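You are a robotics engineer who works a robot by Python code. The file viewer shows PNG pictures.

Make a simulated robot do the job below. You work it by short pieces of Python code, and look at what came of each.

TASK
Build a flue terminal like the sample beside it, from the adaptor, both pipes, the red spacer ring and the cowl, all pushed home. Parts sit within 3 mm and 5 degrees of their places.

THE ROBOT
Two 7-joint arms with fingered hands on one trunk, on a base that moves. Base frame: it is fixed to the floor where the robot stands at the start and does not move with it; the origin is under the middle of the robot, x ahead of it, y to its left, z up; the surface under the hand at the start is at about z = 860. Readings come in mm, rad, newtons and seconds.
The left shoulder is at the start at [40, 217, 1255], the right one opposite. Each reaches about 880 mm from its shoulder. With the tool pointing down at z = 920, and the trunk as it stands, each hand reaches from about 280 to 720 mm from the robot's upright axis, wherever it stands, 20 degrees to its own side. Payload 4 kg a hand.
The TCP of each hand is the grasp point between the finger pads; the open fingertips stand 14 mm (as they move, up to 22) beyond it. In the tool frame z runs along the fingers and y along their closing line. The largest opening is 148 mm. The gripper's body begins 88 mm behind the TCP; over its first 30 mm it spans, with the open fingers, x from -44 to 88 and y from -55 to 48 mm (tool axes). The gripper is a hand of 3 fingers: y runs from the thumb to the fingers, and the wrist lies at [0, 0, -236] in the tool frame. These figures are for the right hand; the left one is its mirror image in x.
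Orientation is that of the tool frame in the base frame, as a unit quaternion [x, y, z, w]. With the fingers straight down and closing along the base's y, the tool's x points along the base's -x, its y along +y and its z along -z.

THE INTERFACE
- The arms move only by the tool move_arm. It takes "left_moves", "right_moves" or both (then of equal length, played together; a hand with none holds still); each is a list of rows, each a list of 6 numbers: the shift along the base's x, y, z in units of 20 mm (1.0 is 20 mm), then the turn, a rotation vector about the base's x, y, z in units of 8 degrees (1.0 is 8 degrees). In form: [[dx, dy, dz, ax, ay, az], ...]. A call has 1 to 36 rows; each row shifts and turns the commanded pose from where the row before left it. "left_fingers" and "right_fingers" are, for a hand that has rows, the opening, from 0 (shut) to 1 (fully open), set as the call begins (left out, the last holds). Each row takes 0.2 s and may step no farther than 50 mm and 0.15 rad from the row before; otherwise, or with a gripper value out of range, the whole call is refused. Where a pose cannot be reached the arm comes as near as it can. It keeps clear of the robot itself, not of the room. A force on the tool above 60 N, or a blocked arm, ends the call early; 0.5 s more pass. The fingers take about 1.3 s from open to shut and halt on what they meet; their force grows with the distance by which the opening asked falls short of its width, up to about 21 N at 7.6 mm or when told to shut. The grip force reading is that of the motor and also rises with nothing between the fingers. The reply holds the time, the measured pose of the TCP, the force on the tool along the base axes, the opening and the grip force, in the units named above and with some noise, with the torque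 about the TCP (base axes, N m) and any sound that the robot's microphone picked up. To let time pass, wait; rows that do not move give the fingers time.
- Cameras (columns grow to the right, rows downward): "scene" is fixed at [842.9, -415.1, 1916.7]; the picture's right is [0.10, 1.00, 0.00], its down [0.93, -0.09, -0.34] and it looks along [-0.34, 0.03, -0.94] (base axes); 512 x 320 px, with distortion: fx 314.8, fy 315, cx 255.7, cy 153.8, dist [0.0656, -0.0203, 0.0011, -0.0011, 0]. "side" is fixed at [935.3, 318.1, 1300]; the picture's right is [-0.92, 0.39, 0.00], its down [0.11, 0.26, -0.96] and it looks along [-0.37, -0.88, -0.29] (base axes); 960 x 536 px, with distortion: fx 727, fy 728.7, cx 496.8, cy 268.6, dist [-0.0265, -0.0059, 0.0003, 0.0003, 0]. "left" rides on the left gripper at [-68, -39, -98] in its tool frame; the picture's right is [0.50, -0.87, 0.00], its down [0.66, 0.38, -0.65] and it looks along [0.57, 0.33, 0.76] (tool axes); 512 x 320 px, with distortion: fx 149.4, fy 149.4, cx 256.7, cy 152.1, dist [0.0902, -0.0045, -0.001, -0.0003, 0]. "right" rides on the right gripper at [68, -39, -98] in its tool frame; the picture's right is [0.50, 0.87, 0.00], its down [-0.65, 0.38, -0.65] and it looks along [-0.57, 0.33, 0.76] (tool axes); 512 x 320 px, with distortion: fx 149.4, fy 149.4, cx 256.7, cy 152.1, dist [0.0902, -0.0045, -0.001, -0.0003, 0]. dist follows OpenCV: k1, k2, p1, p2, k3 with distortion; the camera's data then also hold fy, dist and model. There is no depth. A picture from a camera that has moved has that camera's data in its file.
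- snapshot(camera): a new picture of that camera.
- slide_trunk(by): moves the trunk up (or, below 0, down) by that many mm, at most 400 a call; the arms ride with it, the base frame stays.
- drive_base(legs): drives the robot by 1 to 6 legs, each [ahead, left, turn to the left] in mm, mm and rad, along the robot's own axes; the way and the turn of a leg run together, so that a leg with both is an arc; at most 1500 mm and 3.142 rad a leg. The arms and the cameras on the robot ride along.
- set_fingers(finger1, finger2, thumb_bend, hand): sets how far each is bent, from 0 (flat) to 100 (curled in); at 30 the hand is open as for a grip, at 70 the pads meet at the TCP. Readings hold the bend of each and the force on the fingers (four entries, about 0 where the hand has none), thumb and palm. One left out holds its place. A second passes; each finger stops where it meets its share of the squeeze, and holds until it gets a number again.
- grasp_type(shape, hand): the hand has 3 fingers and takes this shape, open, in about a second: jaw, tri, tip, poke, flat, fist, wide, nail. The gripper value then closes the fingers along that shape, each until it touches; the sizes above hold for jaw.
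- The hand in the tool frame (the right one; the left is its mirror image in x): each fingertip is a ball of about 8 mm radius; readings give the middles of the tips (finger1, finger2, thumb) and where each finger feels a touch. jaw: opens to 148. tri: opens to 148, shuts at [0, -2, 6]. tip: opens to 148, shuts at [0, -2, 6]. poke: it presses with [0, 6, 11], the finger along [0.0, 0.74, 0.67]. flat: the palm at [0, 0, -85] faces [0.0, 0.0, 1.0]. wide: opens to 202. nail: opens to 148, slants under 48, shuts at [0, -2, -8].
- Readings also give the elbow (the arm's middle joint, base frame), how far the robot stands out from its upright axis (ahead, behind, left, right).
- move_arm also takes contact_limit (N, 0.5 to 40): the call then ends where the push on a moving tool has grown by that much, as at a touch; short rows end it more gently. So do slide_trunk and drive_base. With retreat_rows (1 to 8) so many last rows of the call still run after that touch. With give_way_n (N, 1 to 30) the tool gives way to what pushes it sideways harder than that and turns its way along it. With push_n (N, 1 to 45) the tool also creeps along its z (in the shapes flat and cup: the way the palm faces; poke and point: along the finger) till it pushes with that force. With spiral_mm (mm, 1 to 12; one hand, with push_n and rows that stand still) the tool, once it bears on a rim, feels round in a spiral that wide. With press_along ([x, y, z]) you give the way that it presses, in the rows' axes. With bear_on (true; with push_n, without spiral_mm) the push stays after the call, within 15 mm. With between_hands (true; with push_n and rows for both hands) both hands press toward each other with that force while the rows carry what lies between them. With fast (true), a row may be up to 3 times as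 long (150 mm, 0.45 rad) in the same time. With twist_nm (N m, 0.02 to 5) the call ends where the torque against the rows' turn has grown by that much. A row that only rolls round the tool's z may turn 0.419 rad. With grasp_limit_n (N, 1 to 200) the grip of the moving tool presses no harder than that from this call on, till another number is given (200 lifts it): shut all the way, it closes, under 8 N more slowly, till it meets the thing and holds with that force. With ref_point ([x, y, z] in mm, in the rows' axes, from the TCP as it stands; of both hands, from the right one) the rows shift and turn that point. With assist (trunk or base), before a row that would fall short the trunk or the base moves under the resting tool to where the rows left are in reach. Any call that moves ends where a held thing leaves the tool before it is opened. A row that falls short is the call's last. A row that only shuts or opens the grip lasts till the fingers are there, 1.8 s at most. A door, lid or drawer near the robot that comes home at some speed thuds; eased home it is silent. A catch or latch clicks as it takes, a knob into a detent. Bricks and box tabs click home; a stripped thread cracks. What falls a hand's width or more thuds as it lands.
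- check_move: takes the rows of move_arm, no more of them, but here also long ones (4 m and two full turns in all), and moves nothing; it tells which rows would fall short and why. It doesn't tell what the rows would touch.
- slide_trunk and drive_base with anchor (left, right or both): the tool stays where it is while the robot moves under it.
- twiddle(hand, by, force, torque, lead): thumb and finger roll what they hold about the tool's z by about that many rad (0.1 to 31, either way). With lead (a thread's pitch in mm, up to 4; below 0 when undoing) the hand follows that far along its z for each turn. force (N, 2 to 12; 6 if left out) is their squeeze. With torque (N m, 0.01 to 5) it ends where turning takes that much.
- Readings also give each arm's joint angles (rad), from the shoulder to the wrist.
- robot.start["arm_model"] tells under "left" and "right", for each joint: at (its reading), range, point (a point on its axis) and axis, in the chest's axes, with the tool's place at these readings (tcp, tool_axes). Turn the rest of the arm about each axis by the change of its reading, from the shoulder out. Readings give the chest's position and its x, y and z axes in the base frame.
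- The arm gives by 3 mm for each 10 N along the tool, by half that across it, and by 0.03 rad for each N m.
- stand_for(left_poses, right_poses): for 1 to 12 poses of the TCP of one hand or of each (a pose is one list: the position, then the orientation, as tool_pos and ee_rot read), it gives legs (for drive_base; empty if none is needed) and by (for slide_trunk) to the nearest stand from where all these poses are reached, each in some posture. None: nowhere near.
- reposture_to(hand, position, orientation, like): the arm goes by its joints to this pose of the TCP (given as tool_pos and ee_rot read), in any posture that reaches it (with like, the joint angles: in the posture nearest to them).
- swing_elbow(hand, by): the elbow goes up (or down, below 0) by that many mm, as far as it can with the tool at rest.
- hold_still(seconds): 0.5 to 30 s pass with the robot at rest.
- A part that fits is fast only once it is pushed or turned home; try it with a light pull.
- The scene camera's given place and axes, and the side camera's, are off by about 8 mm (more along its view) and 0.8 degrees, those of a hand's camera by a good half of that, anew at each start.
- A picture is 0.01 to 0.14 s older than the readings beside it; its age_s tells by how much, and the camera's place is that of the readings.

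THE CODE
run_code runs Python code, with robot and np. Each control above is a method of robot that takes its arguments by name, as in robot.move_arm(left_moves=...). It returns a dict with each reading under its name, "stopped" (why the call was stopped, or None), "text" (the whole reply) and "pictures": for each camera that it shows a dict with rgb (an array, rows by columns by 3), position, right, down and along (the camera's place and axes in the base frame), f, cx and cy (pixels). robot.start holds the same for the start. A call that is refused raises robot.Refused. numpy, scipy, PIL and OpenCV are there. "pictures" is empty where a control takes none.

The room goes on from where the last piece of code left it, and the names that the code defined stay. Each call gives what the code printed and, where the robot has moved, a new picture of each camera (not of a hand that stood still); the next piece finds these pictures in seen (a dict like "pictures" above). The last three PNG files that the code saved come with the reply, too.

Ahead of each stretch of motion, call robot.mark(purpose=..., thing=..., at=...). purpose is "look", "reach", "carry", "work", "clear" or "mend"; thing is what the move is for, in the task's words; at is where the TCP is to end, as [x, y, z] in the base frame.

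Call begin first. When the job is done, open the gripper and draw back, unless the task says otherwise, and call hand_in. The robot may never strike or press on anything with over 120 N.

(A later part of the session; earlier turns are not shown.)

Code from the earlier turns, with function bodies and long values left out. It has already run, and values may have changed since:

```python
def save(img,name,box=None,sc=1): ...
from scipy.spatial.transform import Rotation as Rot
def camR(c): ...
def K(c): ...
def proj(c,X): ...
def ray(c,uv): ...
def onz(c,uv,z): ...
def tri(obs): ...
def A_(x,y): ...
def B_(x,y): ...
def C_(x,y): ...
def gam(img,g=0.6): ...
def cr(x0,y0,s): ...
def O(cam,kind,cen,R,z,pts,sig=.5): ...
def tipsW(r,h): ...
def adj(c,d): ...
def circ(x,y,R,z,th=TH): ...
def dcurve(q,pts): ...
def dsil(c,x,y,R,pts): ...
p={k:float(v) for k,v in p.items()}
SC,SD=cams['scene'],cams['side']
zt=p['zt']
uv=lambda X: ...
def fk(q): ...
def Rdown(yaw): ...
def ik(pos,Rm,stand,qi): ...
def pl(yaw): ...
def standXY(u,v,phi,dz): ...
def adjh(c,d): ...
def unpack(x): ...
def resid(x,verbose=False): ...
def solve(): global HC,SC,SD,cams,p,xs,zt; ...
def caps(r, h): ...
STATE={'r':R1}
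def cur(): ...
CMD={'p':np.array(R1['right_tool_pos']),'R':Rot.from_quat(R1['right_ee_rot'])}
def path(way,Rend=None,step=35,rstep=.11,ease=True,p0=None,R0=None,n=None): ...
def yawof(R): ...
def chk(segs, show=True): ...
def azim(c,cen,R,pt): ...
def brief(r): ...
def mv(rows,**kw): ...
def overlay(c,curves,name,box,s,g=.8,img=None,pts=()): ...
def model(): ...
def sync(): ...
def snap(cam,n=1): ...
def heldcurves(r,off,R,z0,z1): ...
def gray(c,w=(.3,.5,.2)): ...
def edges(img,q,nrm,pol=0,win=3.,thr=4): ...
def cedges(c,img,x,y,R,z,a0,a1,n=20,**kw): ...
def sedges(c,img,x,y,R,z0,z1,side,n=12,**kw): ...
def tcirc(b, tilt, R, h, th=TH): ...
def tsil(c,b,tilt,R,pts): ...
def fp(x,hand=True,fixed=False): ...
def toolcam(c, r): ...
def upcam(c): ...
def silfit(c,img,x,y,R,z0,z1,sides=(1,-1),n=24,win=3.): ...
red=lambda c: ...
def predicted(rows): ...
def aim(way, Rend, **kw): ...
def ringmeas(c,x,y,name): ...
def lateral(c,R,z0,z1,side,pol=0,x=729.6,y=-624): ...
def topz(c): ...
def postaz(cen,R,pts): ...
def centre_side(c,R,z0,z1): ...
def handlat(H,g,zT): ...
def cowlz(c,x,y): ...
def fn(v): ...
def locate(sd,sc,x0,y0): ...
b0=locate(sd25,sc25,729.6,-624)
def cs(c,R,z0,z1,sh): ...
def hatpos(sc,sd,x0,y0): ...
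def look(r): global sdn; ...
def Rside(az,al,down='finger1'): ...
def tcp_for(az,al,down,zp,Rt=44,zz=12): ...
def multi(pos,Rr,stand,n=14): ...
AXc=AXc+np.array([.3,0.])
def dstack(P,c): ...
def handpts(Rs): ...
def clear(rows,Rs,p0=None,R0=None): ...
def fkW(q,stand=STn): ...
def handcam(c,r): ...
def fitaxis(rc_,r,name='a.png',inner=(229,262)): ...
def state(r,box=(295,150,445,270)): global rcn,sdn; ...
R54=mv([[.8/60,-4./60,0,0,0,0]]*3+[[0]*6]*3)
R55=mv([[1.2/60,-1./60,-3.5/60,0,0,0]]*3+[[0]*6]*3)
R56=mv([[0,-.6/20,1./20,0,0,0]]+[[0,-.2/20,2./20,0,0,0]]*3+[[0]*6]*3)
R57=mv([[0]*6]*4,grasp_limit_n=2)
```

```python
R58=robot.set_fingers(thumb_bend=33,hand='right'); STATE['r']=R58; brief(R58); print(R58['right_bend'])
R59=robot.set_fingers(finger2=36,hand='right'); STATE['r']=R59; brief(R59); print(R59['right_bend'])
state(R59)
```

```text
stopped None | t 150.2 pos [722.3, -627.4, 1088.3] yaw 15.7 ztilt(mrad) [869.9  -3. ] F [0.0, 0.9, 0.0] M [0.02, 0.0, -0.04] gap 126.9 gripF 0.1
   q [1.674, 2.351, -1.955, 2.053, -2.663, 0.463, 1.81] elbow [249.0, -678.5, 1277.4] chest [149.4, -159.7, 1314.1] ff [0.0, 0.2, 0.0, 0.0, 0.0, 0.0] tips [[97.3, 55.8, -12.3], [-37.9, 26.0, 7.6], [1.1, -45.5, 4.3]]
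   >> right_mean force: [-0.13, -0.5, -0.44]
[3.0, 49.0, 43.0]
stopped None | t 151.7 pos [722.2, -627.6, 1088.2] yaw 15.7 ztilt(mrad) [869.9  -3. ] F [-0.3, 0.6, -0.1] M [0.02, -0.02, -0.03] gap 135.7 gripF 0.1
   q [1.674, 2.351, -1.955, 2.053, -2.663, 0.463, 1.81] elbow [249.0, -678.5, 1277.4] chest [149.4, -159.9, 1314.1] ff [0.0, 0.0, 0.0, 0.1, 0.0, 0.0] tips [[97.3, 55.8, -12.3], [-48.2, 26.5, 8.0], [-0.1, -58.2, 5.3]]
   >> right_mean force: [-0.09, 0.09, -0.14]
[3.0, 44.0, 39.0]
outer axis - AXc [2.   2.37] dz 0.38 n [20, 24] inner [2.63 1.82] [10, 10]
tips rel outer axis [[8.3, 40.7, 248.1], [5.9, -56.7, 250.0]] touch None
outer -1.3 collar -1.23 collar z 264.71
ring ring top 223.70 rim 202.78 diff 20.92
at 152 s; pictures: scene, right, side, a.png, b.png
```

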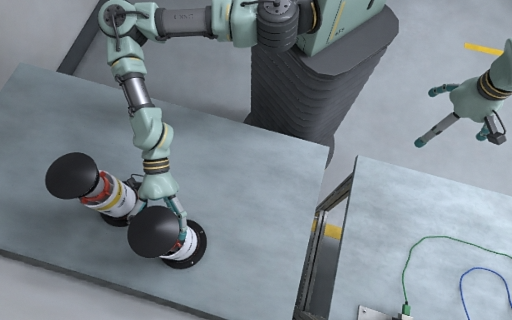

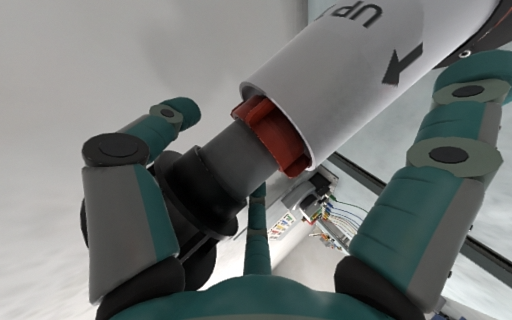

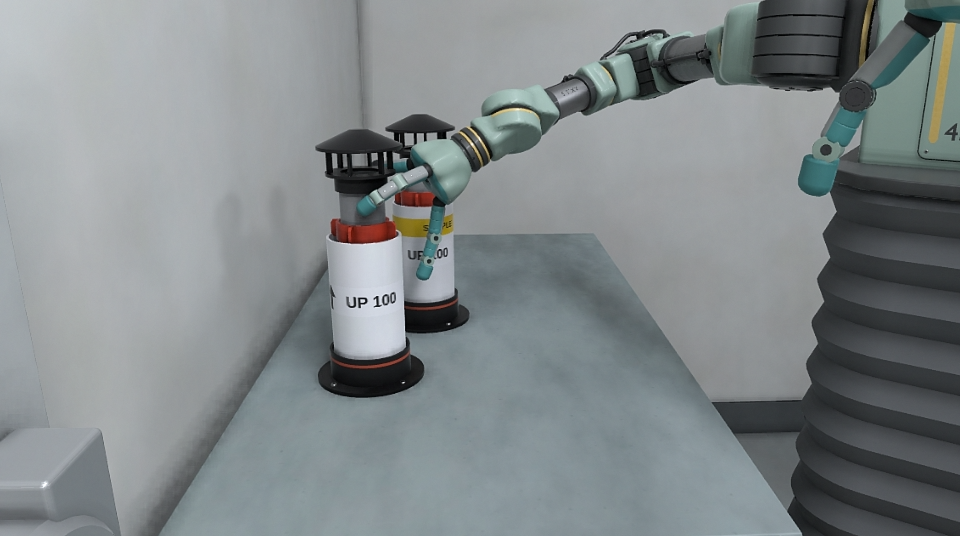

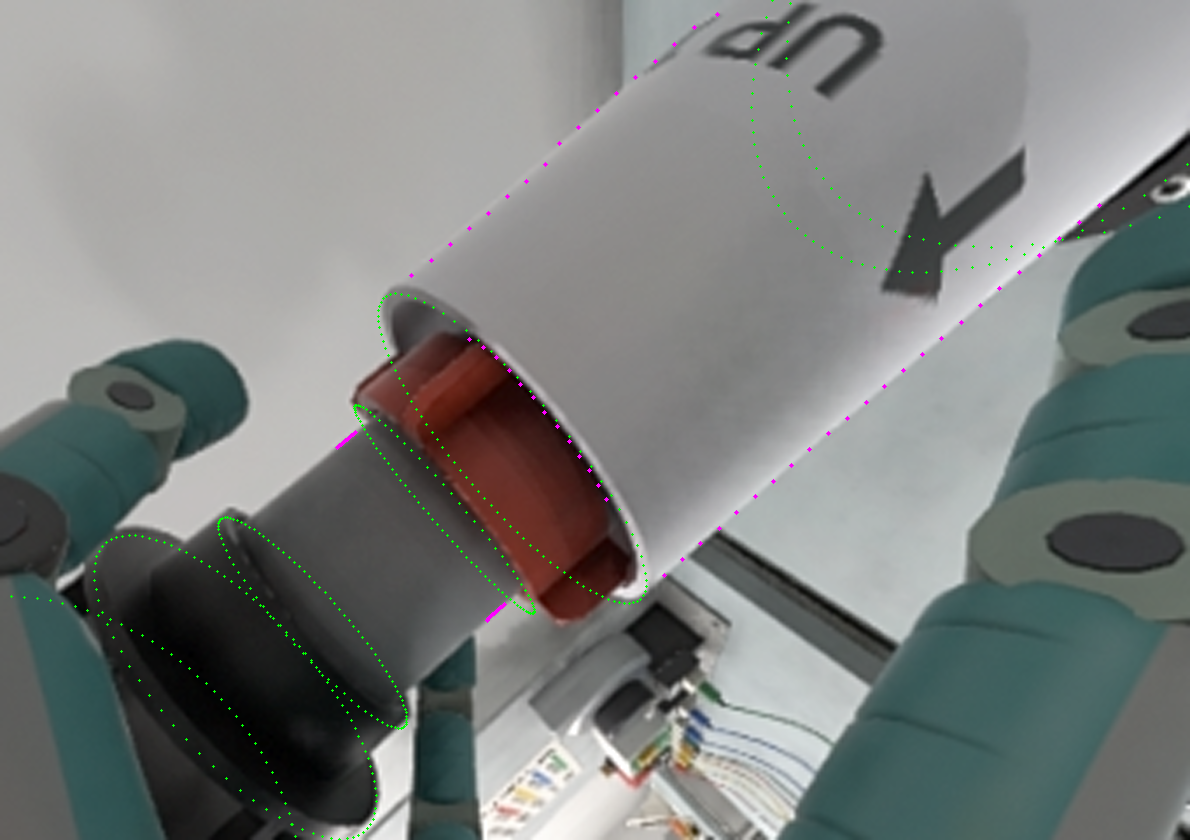

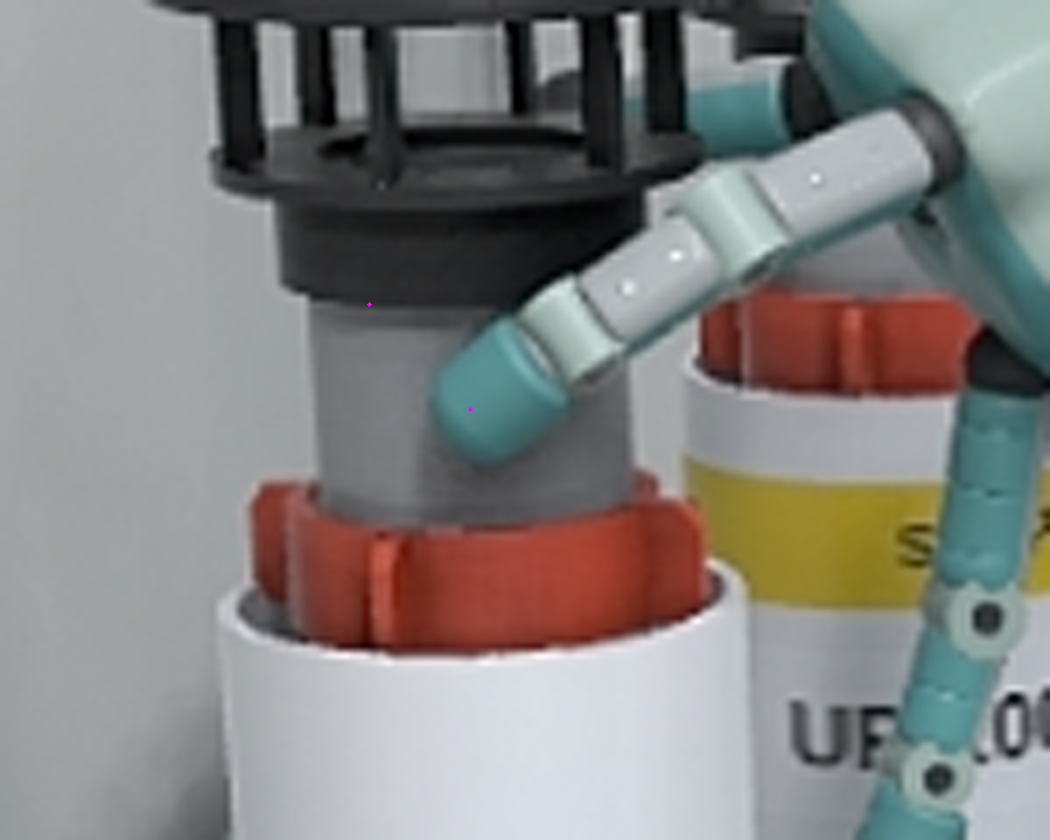

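```python
sync(); p0_=CMD['p'].copy(); R0_=CMD['R']
AXc=AXc+np.array([1.3,1.3])
w1=[p0_+[-4,6,0],p0_+[-35,9,1],p0_+[-80,14,8]]
Rmid=Rot.from_rotvec((Rdown(0)*R0_.inv()).as_rotvec()*0.0)*R0_
rowsA=path(w1,Rmid,step=16)
endp=np.array([560,-520,1190.]); Rend=Rdown(0)
rowsB=path([endp],Rend,step=28,rstep=.11,p0=w1[-1],R0=Rmid)
print({k[0][0]+'_'+str(k[1]):float(v) for k,v in clear(rowsA,{'finger1':112,'finger2':56,'thumb':60}).items()})
print({k[0][0]+'_'+str(k[1]):float(v) for k,v in clear(rowsB,{'finger1':112,'finger2':108,'thumb':108},w1[-1],Rmid).items()})
print({k[0][0]+'_'+str(k[1]):float(v) for k,v in clear(rowsB,{'finger1':82,'finger2':82,'thumb':82},w1[-1],Rmid).items()})
print(len(rowsA),len(rowsB),robot.check_move(right_moves=rowsA+rowsB)['text'])
```

```text
{'b_body': 13.6, 'b_cam': 79.0, 'b_finger1': 20.1, 'b_finger2': 4.9, 'b_thumb': 9.5, 's_body': 97.3, 's_cam': 51.5, 's_finger1': 132.3, 's_finger2': 159.9, 's_thumb': 81.3}
{'b_body': 89.9, 'b_cam': 147.9, 'b_finger1': 101.8, 'b_finger2': 68.0, 'b_thumb': 53.5, 's_body': 105.3, 's_cam': 79.6, 's_finger1': 142.4, 's_finger2': 165.2, 's_thumb': 63.7}
{'b_body': 89.9, 'b_cam': 147.9, 'b_finger1': 69.4, 'b_finger2': 50.4, 'b_thumb': 38.2, 's_body': 105.3, 's_cam': 79.6, 's_finger1': 141.3, 's_finger2': 165.2, 's_thumb': 71.0}
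8 13 every row is in reach
right fingertips at the last pose, as now bent (base frame): [[463.0, -466.0, 1203.0], [608.0, -495.0, 1183.0], [560.0, -580.0, 1185.0]]
at 152 s; pictures: scene, side
```

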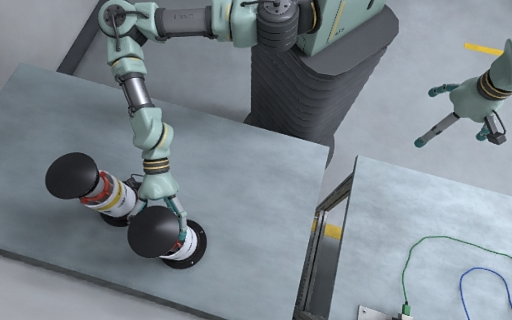

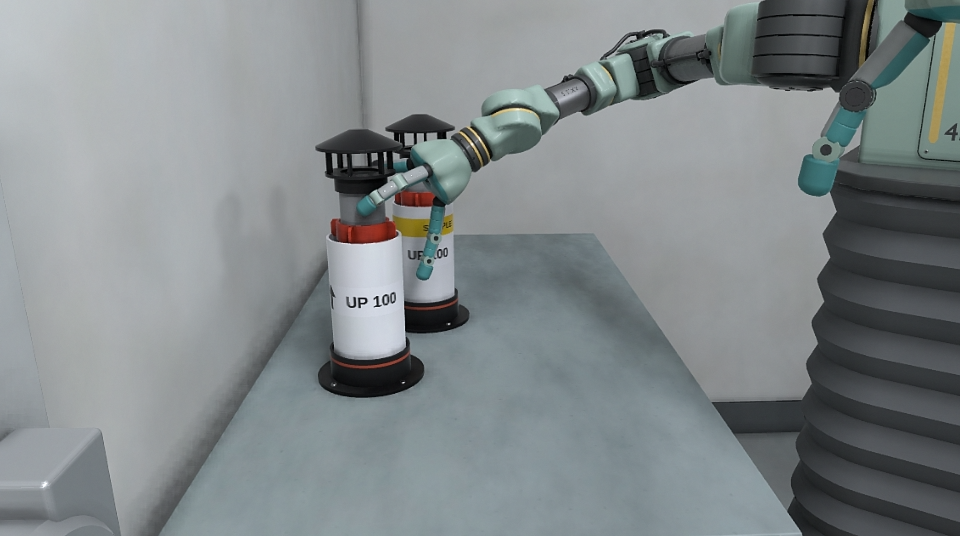

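```python
robot.mark(purpose='clear',thing='flue terminal',at=endp.tolist())
R60=mv(rowsA,grasp_limit_n=200)
if not R60['stopped']:
    R61=mv(rowsB,right_fingers=1.0); print(R61['right_shape'],R61['right_bend'])
sdF=snap('side',5); scF=snap('scene',5)
bF=locate(sdF,scF,733.5,-623.0); SHF=bF-b0; print('stack',bF,'shift',SHF)
xF,yF=729.6+SHF[0],-624+SHF[1]
print('outer',cs(sdF,50,zt+160,zt+195,SHF),'inner',cs(sdF,29.9,zt+232,zt+258,SHF),'collar',cs(sdF,34.8,zt+269,zt+280,SHF),'collar z %.2f'%cowlz(sdF,xF,yF)); ringmeas(sdF,xF,yF,'ring')
print('sample collar z %.2f'%cowlz(sdF,p['sx'],p['sy'])); ringmeas(sdF,p['sx'],p['sy'],'sample ring')
th=np.radians(np.arange(0,360,3))
cur=[circ(x_,y_,R_,zt+z_,th) for x_,y_ in ((xF,yF),(p['sx'],p['sy'])) for R_,z_ in ((50,203),(35.6,222.8),(34.8,265),(56,319))]
overlay(dict(SD,rgb=sdF['rgb']),cur,'a.png',(295,105,485,255),6)
save(gam(sdF['rgb'],.8),'b.png',(270,95,520,410),3.5)
save(gam(scF['rgb'],.8),'c.png',(30,135,230,285),6)
```

```text
stopped None | t 153.9 pos [641.9, -614.7, 1096.9] yaw 15.6 ztilt(mrad) [870.1  -4.7] F [0.2, -0.5, 0.6] M [0.01, -0.01, -0.02] gap 147.6 gripF 0.0
   q [1.618, 2.567, -1.957, 2.25, -2.702, 0.438, 1.805] elbow [170.9, -662.3, 1292.4] chest [149.4, -158.8, 1317.5] ff [0.0, 0.0, 0.1, 0.1, 0.1, 0.1] tips [[97.3, 55.8, -12.3], [-60.4, 34.7, 5.8], [0.1, -72.3, 5.7]]
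   >> right joints allow a turn about the tool's z of: [1.222, -4.887]
stopped None | t 157.5 pos [560.8, -523.2, 1190.5] yaw -0.0 ztilt(mrad) [0. 0.] F [-0.4, -0.3, -0.7] M [-0.01, -0.01, -0.03] gap 201.9 gripF 0.2
   q [0.693, 2.402, -0.949, 2.224, -1.494, 1.388, 1.674] elbow [311.7, -623.0, 1524.1] chest [149.1, -158.5, 1314.4] ff [0.1, 0.0, 0.0, 0.0, 0.0, 0.1] tips [[95.2, 54.8, -12.2], [-95.1, 55.1, -12.4], [-0.3, -109.2, -14.7]]
   >> right joints allow a turn about the tool's z of: [1.396, -4.538]
wide [5.0, 4.0, 0.0]
stack [ 733.86 -622.76] shift [3.92 0.38]
outer -0.1 inner 0.13 collar -0.0 collar z 265.36
ring ring top 223.40 rim 203.06 diff 20.34
sample collar z 264.86
sample ring ring top 222.31 rim 202.23 diff 20.08
at 158 s; pictures: scene, right, side, a.png, b.png, c.png
```

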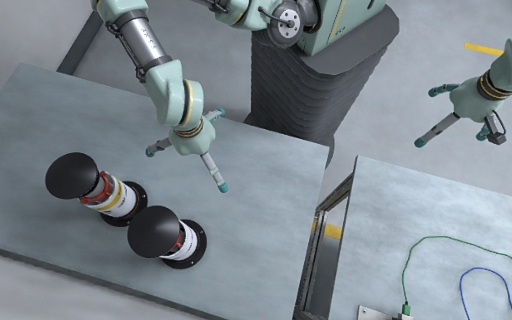

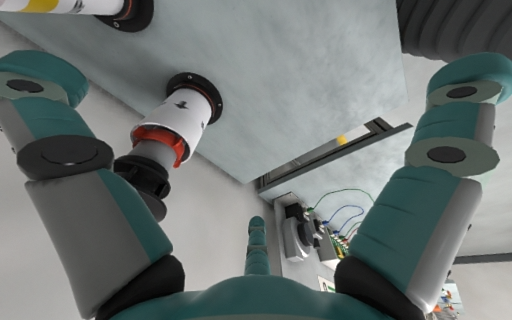

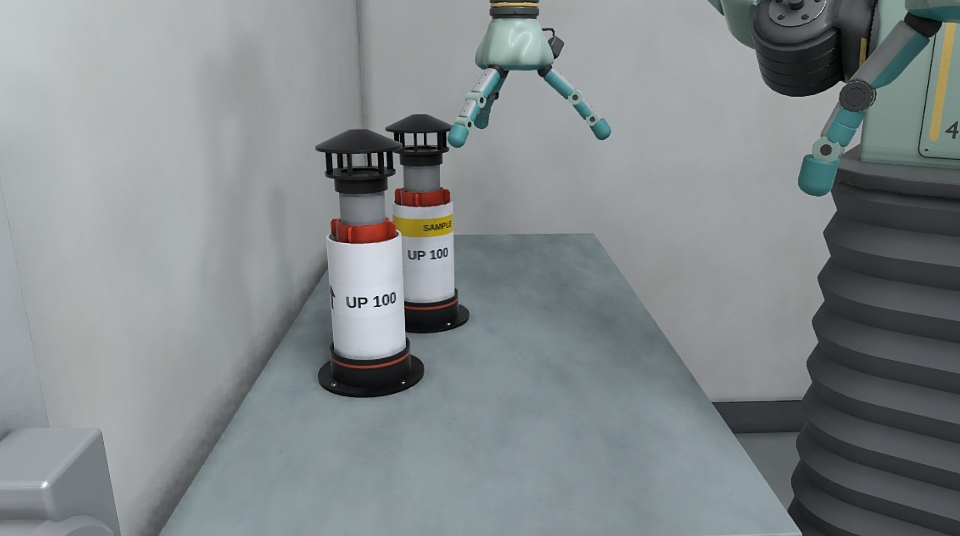

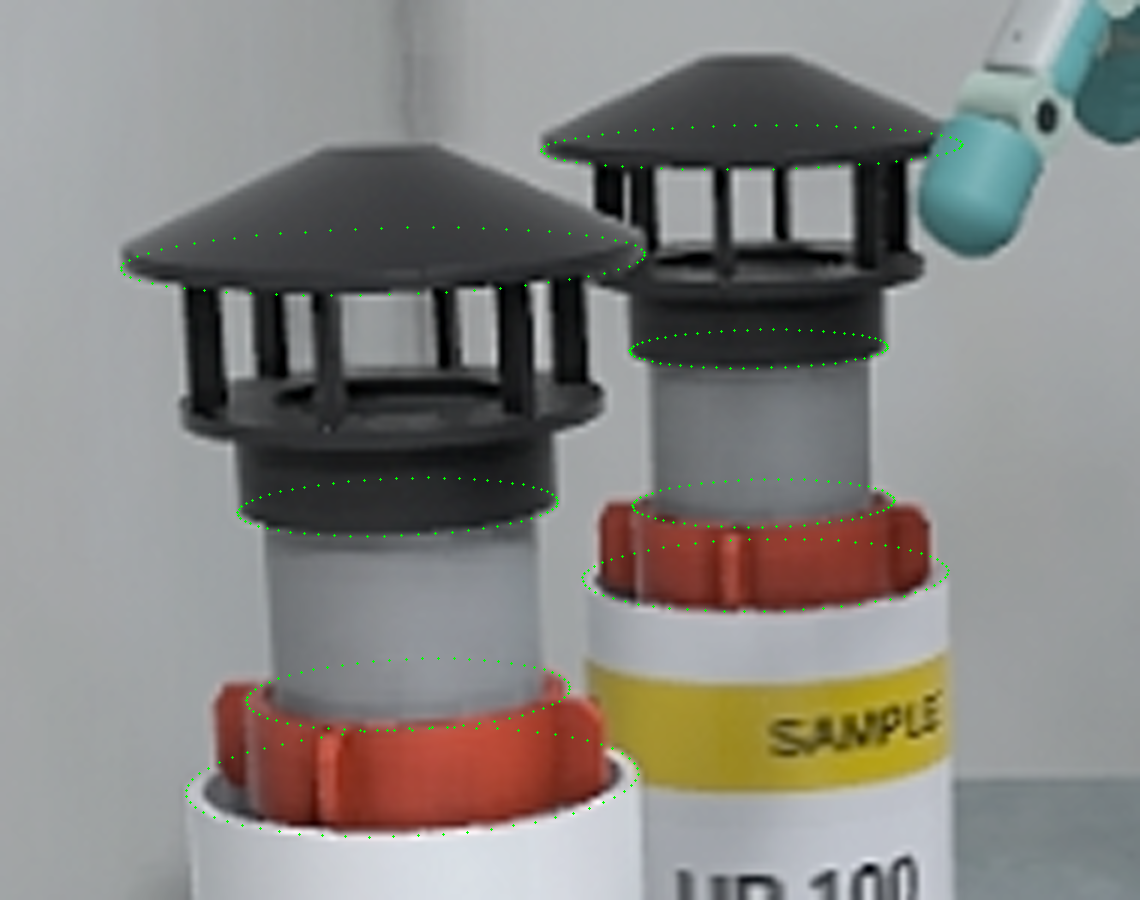

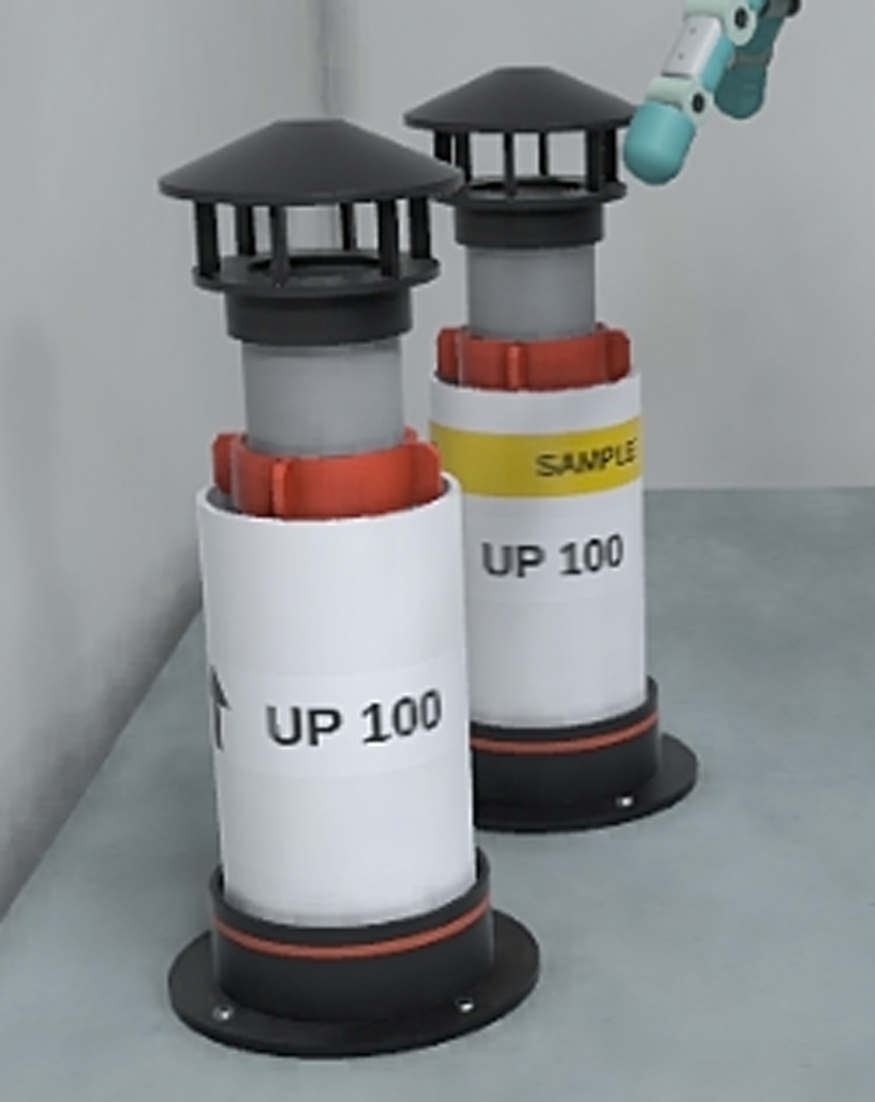

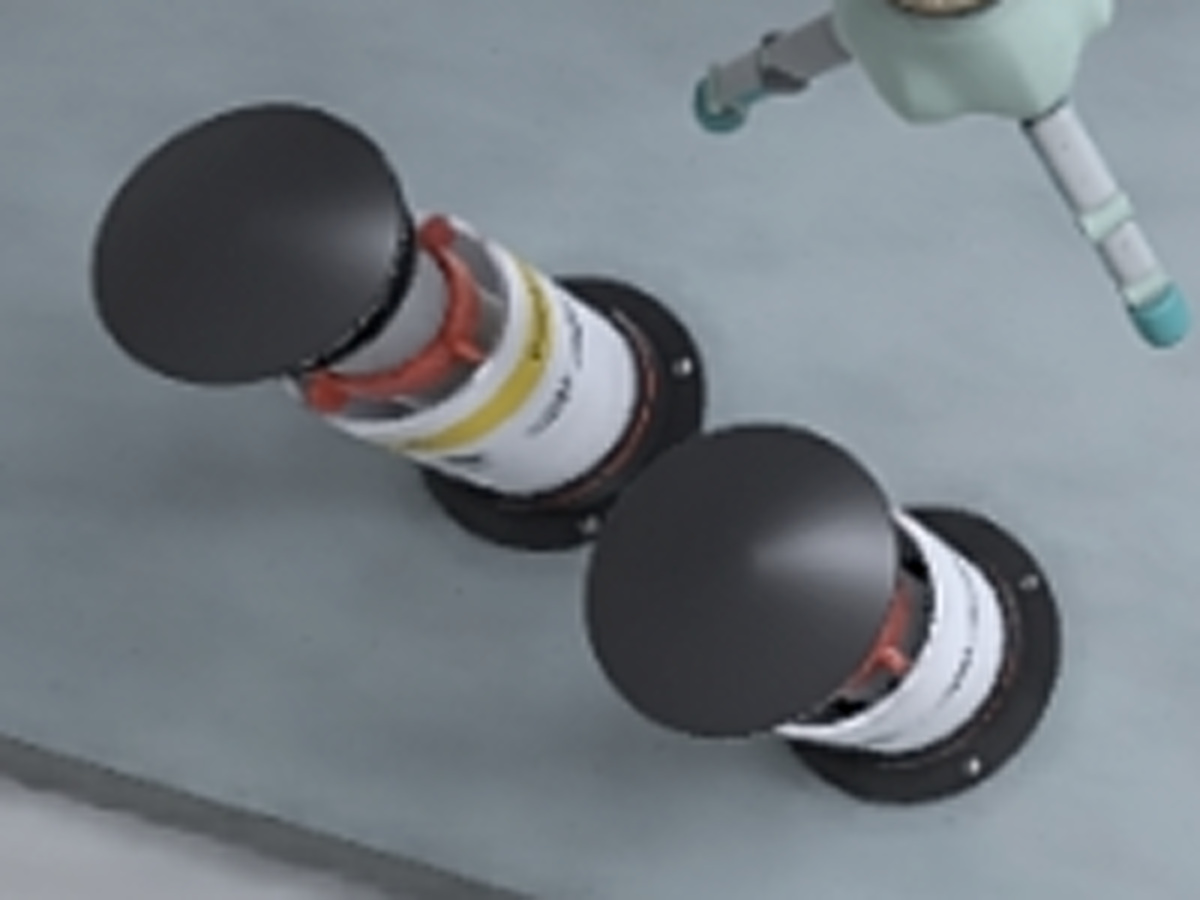

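Request:
hand_in()

```text
Handed in.
```

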